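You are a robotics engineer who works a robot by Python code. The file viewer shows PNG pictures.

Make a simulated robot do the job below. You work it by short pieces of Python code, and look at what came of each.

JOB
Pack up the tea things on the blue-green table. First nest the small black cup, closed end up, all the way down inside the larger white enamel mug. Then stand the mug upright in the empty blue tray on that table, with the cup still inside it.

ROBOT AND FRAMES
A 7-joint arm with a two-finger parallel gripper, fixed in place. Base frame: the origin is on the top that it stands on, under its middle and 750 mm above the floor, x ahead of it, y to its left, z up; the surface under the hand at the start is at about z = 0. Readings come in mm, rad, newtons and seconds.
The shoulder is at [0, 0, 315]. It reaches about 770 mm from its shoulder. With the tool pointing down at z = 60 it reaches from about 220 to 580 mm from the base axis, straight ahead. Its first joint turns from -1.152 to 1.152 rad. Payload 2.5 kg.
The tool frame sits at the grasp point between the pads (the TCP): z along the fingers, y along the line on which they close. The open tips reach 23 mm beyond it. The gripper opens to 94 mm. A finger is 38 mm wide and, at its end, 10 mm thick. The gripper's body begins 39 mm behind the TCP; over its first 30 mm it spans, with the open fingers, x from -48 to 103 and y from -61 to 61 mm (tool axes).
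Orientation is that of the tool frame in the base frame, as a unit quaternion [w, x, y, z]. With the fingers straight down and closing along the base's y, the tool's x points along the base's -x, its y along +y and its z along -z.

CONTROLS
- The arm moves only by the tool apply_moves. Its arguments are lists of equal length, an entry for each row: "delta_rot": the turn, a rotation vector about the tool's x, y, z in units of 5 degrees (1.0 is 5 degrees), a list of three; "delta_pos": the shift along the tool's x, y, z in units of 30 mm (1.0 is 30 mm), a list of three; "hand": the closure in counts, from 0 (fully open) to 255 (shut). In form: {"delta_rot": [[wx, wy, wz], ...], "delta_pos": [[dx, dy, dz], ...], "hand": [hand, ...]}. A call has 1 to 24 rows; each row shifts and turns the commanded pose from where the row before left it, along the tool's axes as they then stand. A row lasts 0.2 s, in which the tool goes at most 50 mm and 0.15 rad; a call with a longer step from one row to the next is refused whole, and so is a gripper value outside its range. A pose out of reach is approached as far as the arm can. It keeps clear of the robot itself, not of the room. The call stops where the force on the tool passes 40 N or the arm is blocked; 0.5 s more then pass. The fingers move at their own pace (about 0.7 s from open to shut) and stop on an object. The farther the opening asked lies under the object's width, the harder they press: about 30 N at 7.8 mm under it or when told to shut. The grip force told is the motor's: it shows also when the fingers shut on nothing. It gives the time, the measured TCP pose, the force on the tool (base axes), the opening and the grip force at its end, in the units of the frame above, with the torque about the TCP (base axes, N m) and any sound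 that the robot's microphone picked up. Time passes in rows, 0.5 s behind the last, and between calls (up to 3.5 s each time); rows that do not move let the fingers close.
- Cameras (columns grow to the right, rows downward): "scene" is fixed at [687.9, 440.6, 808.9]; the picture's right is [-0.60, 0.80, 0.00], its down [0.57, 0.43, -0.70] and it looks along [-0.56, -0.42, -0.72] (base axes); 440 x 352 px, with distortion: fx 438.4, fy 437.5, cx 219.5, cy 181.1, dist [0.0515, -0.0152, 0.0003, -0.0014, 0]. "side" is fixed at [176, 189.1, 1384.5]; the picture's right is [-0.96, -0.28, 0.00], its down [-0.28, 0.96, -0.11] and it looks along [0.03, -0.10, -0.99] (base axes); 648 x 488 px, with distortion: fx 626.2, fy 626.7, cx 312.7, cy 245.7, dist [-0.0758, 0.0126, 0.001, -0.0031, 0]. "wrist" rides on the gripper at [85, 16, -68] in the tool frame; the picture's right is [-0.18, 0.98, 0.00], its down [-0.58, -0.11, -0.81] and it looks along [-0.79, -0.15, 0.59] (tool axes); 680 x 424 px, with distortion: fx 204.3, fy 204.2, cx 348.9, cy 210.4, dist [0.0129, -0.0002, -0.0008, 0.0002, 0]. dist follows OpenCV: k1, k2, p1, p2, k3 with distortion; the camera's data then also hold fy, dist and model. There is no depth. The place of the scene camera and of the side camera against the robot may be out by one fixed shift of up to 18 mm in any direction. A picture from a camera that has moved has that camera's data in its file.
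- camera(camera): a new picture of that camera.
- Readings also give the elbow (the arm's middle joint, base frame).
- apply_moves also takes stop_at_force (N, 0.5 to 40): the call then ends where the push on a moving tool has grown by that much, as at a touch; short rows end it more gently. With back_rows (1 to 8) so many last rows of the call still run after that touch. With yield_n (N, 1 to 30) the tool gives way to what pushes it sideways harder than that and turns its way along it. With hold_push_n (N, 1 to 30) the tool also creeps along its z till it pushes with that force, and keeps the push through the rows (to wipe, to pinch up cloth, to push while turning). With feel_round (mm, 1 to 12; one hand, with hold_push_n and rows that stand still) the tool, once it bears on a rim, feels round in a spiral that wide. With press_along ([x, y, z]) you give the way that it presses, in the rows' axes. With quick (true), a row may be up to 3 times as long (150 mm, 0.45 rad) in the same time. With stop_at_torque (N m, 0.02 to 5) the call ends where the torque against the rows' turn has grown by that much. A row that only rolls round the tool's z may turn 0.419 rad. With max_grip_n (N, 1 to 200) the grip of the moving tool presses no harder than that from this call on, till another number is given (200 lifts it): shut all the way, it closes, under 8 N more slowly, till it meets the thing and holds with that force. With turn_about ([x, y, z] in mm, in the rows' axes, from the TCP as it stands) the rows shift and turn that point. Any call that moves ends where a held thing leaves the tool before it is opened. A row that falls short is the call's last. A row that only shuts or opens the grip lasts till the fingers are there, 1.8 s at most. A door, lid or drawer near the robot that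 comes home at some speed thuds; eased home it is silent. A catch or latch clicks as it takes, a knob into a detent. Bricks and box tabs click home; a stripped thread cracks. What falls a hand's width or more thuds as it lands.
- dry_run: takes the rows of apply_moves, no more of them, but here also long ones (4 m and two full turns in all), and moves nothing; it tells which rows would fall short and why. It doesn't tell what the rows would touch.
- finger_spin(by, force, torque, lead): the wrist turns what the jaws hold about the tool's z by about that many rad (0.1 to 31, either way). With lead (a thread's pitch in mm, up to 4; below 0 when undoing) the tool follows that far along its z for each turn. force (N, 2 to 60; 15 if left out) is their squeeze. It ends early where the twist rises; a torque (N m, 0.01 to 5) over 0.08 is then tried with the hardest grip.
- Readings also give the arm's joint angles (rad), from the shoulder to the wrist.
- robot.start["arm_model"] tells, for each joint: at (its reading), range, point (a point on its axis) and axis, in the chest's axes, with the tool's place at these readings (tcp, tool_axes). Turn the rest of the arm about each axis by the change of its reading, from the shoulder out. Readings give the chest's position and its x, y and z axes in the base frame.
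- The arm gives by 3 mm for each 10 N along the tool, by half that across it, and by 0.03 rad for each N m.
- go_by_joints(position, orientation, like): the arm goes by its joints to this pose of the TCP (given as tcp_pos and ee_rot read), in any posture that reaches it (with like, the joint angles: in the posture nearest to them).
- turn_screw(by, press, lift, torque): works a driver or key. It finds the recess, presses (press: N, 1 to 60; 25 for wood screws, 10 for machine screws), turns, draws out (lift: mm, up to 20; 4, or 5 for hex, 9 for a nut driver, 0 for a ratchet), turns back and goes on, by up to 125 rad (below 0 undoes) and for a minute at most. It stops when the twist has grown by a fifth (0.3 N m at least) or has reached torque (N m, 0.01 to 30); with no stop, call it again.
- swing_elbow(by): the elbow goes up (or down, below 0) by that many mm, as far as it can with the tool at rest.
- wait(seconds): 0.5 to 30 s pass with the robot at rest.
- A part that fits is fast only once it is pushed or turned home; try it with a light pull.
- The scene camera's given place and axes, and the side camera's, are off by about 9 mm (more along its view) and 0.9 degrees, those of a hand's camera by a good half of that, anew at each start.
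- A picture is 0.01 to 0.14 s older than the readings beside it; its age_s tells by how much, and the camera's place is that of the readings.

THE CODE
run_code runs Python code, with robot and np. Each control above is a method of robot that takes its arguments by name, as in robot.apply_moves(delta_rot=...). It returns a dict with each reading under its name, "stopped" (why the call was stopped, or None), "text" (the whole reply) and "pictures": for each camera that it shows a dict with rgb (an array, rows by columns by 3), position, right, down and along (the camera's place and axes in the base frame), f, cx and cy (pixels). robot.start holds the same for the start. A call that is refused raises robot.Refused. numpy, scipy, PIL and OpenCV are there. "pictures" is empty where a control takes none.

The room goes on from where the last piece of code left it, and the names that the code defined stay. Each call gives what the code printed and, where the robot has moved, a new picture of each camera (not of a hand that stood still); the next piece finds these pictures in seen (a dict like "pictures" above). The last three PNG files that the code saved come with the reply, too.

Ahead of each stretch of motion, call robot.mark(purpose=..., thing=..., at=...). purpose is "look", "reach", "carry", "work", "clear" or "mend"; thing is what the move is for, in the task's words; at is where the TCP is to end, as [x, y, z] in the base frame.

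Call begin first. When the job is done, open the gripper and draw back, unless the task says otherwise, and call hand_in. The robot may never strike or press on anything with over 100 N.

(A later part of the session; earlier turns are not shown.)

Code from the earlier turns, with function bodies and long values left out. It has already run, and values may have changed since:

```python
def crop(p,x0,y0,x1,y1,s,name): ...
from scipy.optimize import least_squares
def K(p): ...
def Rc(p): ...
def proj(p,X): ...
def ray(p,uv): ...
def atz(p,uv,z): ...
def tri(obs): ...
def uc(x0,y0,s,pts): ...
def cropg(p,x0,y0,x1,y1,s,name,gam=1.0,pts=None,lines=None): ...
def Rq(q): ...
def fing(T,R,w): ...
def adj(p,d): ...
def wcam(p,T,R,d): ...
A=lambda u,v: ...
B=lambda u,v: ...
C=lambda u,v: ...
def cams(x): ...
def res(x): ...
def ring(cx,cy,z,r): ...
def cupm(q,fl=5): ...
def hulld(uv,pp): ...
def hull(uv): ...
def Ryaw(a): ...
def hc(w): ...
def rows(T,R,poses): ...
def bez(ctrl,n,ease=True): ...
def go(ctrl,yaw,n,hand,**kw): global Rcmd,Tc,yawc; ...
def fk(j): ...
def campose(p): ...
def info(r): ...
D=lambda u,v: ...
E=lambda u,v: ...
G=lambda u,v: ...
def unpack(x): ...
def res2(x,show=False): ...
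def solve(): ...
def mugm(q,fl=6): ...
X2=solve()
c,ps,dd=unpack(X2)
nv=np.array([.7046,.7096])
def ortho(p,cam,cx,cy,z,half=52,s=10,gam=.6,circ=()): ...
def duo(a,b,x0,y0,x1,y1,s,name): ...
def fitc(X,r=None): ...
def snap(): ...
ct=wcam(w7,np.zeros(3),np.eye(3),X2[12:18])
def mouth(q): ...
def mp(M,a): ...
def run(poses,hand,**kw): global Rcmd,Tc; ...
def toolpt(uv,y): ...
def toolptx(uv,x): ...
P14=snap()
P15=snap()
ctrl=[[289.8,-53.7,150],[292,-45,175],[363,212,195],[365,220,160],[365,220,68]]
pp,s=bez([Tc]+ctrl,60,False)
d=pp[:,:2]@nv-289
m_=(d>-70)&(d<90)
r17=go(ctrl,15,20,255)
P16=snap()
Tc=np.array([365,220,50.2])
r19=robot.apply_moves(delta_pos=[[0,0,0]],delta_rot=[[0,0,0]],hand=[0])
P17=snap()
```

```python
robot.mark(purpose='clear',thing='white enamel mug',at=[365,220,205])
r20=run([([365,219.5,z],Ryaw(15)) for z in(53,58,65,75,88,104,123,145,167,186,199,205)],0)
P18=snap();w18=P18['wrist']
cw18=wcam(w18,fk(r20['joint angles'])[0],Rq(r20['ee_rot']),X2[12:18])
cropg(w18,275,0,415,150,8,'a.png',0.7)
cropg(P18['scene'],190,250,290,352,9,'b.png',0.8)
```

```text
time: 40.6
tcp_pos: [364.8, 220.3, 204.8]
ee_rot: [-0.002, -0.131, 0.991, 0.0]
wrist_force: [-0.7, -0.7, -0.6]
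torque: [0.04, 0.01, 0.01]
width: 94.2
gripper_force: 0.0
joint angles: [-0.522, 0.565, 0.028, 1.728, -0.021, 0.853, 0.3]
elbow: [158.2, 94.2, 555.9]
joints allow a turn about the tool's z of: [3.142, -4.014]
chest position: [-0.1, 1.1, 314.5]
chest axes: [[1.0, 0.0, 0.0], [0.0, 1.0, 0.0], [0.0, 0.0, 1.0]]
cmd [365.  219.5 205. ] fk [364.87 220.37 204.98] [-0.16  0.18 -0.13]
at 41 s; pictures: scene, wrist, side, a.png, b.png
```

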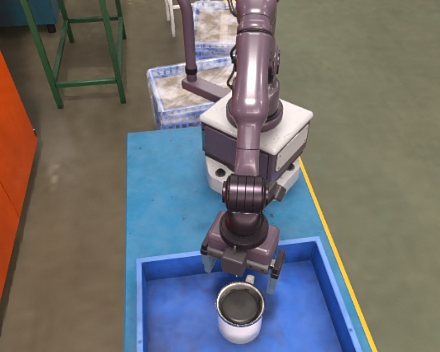

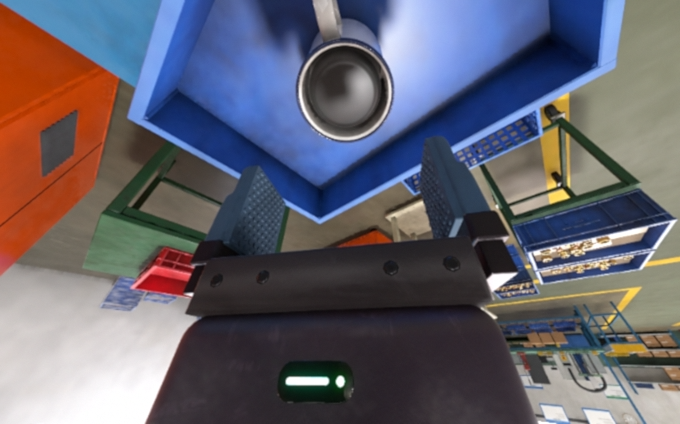

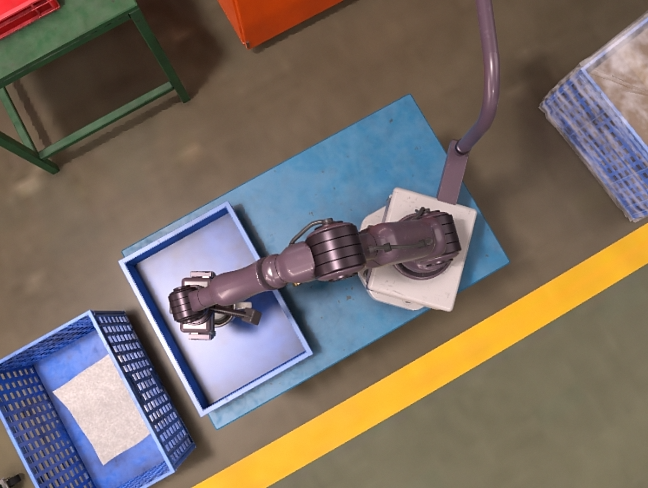

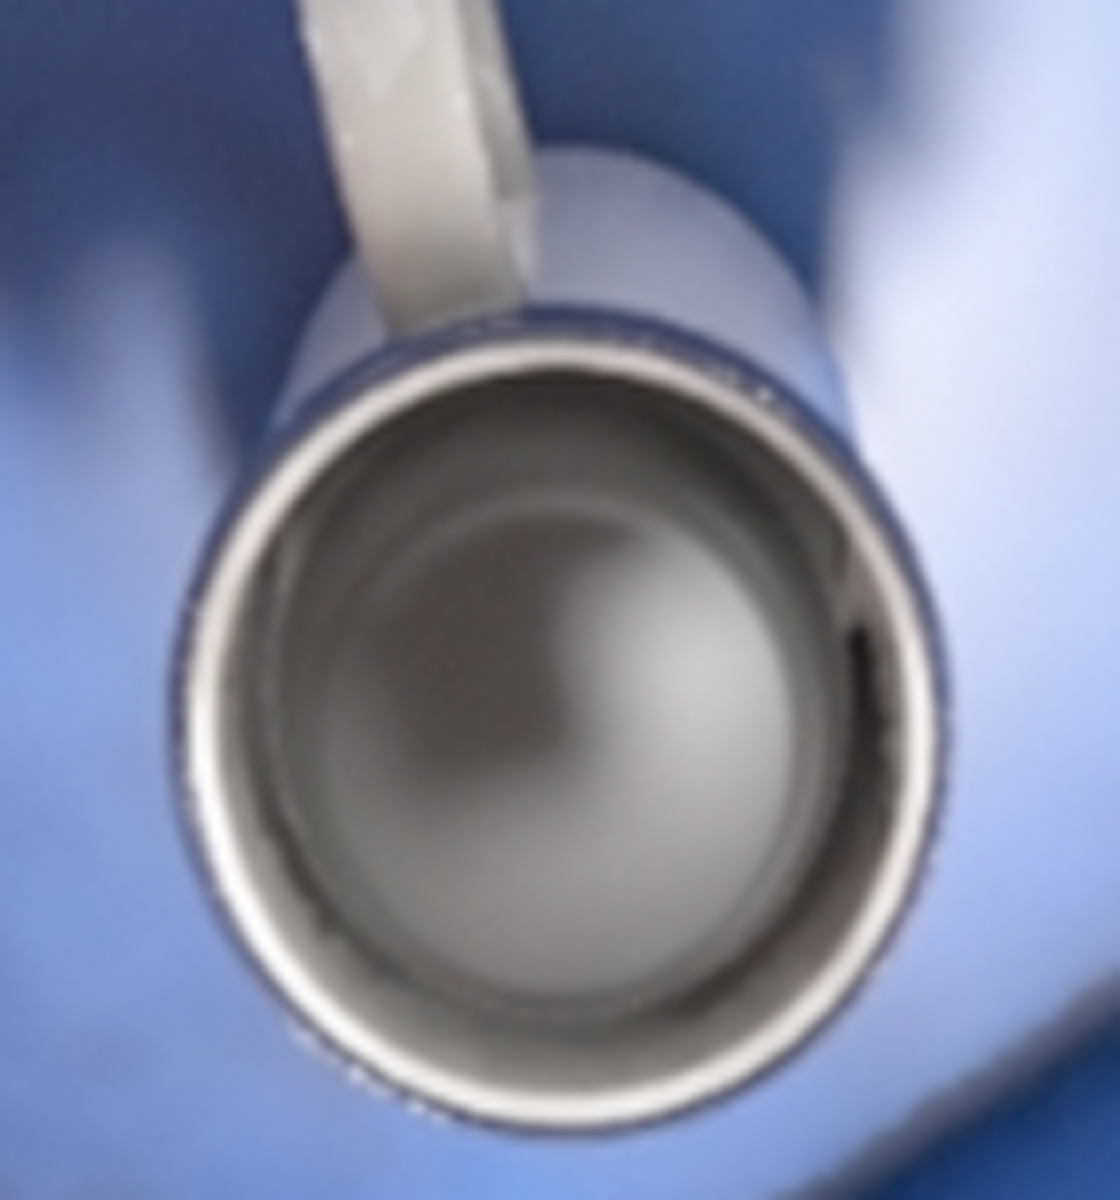

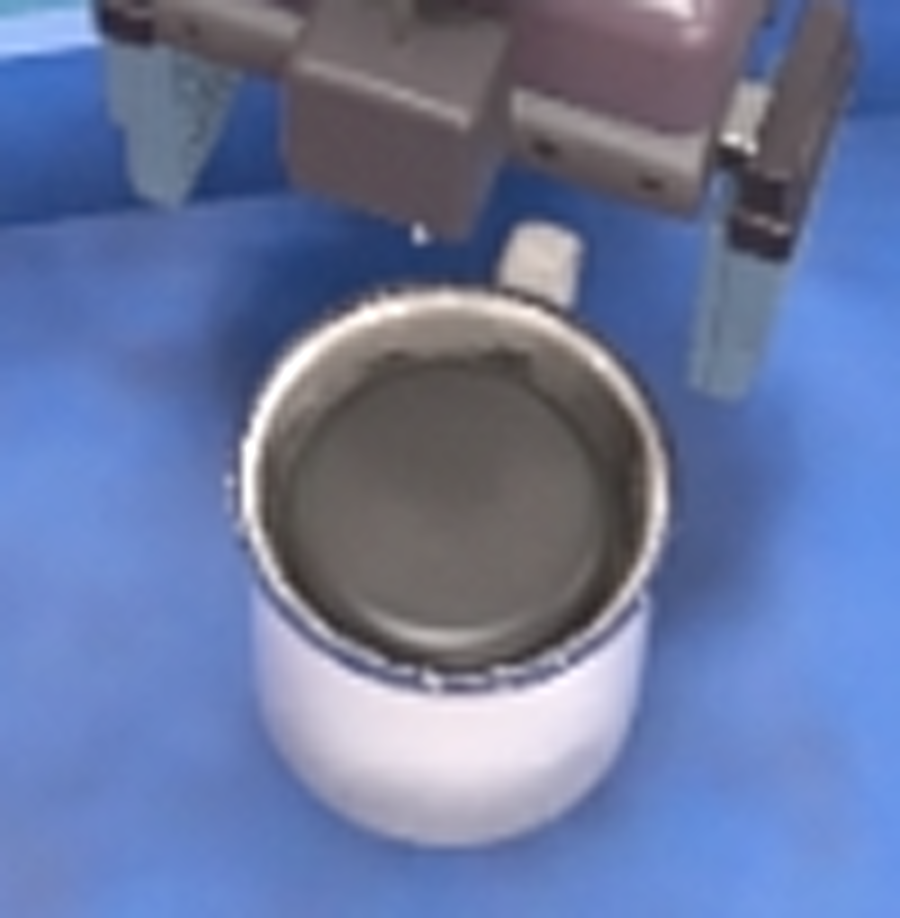

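```python
ow=uc(275,0,8,[[165,720],[185,600],[250,460],[385,340],[560,303],[730,345],[860,460],[930,600],[953,740],[925,890],[830,1030],[700,1118],[570,1142],[420,1112],[290,1020],[200,880]])
os_=uc(190,250,9,[[235,490],[265,385],[345,308],[450,282],[560,310],[640,385],[675,490],[648,595],[565,672],[450,700],[340,670],[260,595]])
ew=uc(275,0,8,[[285,590],[268,700],[285,820],[345,930],[440,1000],[560,1025],[680,1000],[775,920],[835,810],[850,700],[830,590]])
es=uc(190,250,9,[[288,500],[312,425],[375,372],[450,358],[530,378],[590,432],[612,505],[598,575],[305,585]])
a=least_squares(lambda q:np.r_[hulld(proj(cw18,ring(*q)),ow),hulld(proj(c['sc'],ring(*q)),os_)],[365,220,84,44])
b=least_squares(lambda q:np.r_[hulld(proj(cw18,cupm([q[0],q[1],64.8,37.3,33.7],6)+[0,0,q[2]]),ew),hulld(proj(c['sc'],cupm([q[0],q[1],64.8,37.3,33.7],6)[90:]+[0,0,q[2]]),es)],[365,220,10])
print('rim',a.x,np.abs(a.fun).max().round(1),'cup mouth',b.x,np.abs(b.fun).max().round(1))
```

```text
rim [364.73 219.95  83.22  44.25] 0.7 cup mouth [365.   219.43  12.85] 1.0
at 41 s; pictures: none, as the robot has not moved
```

Request:
hand_in()

```text
Handed in.
```

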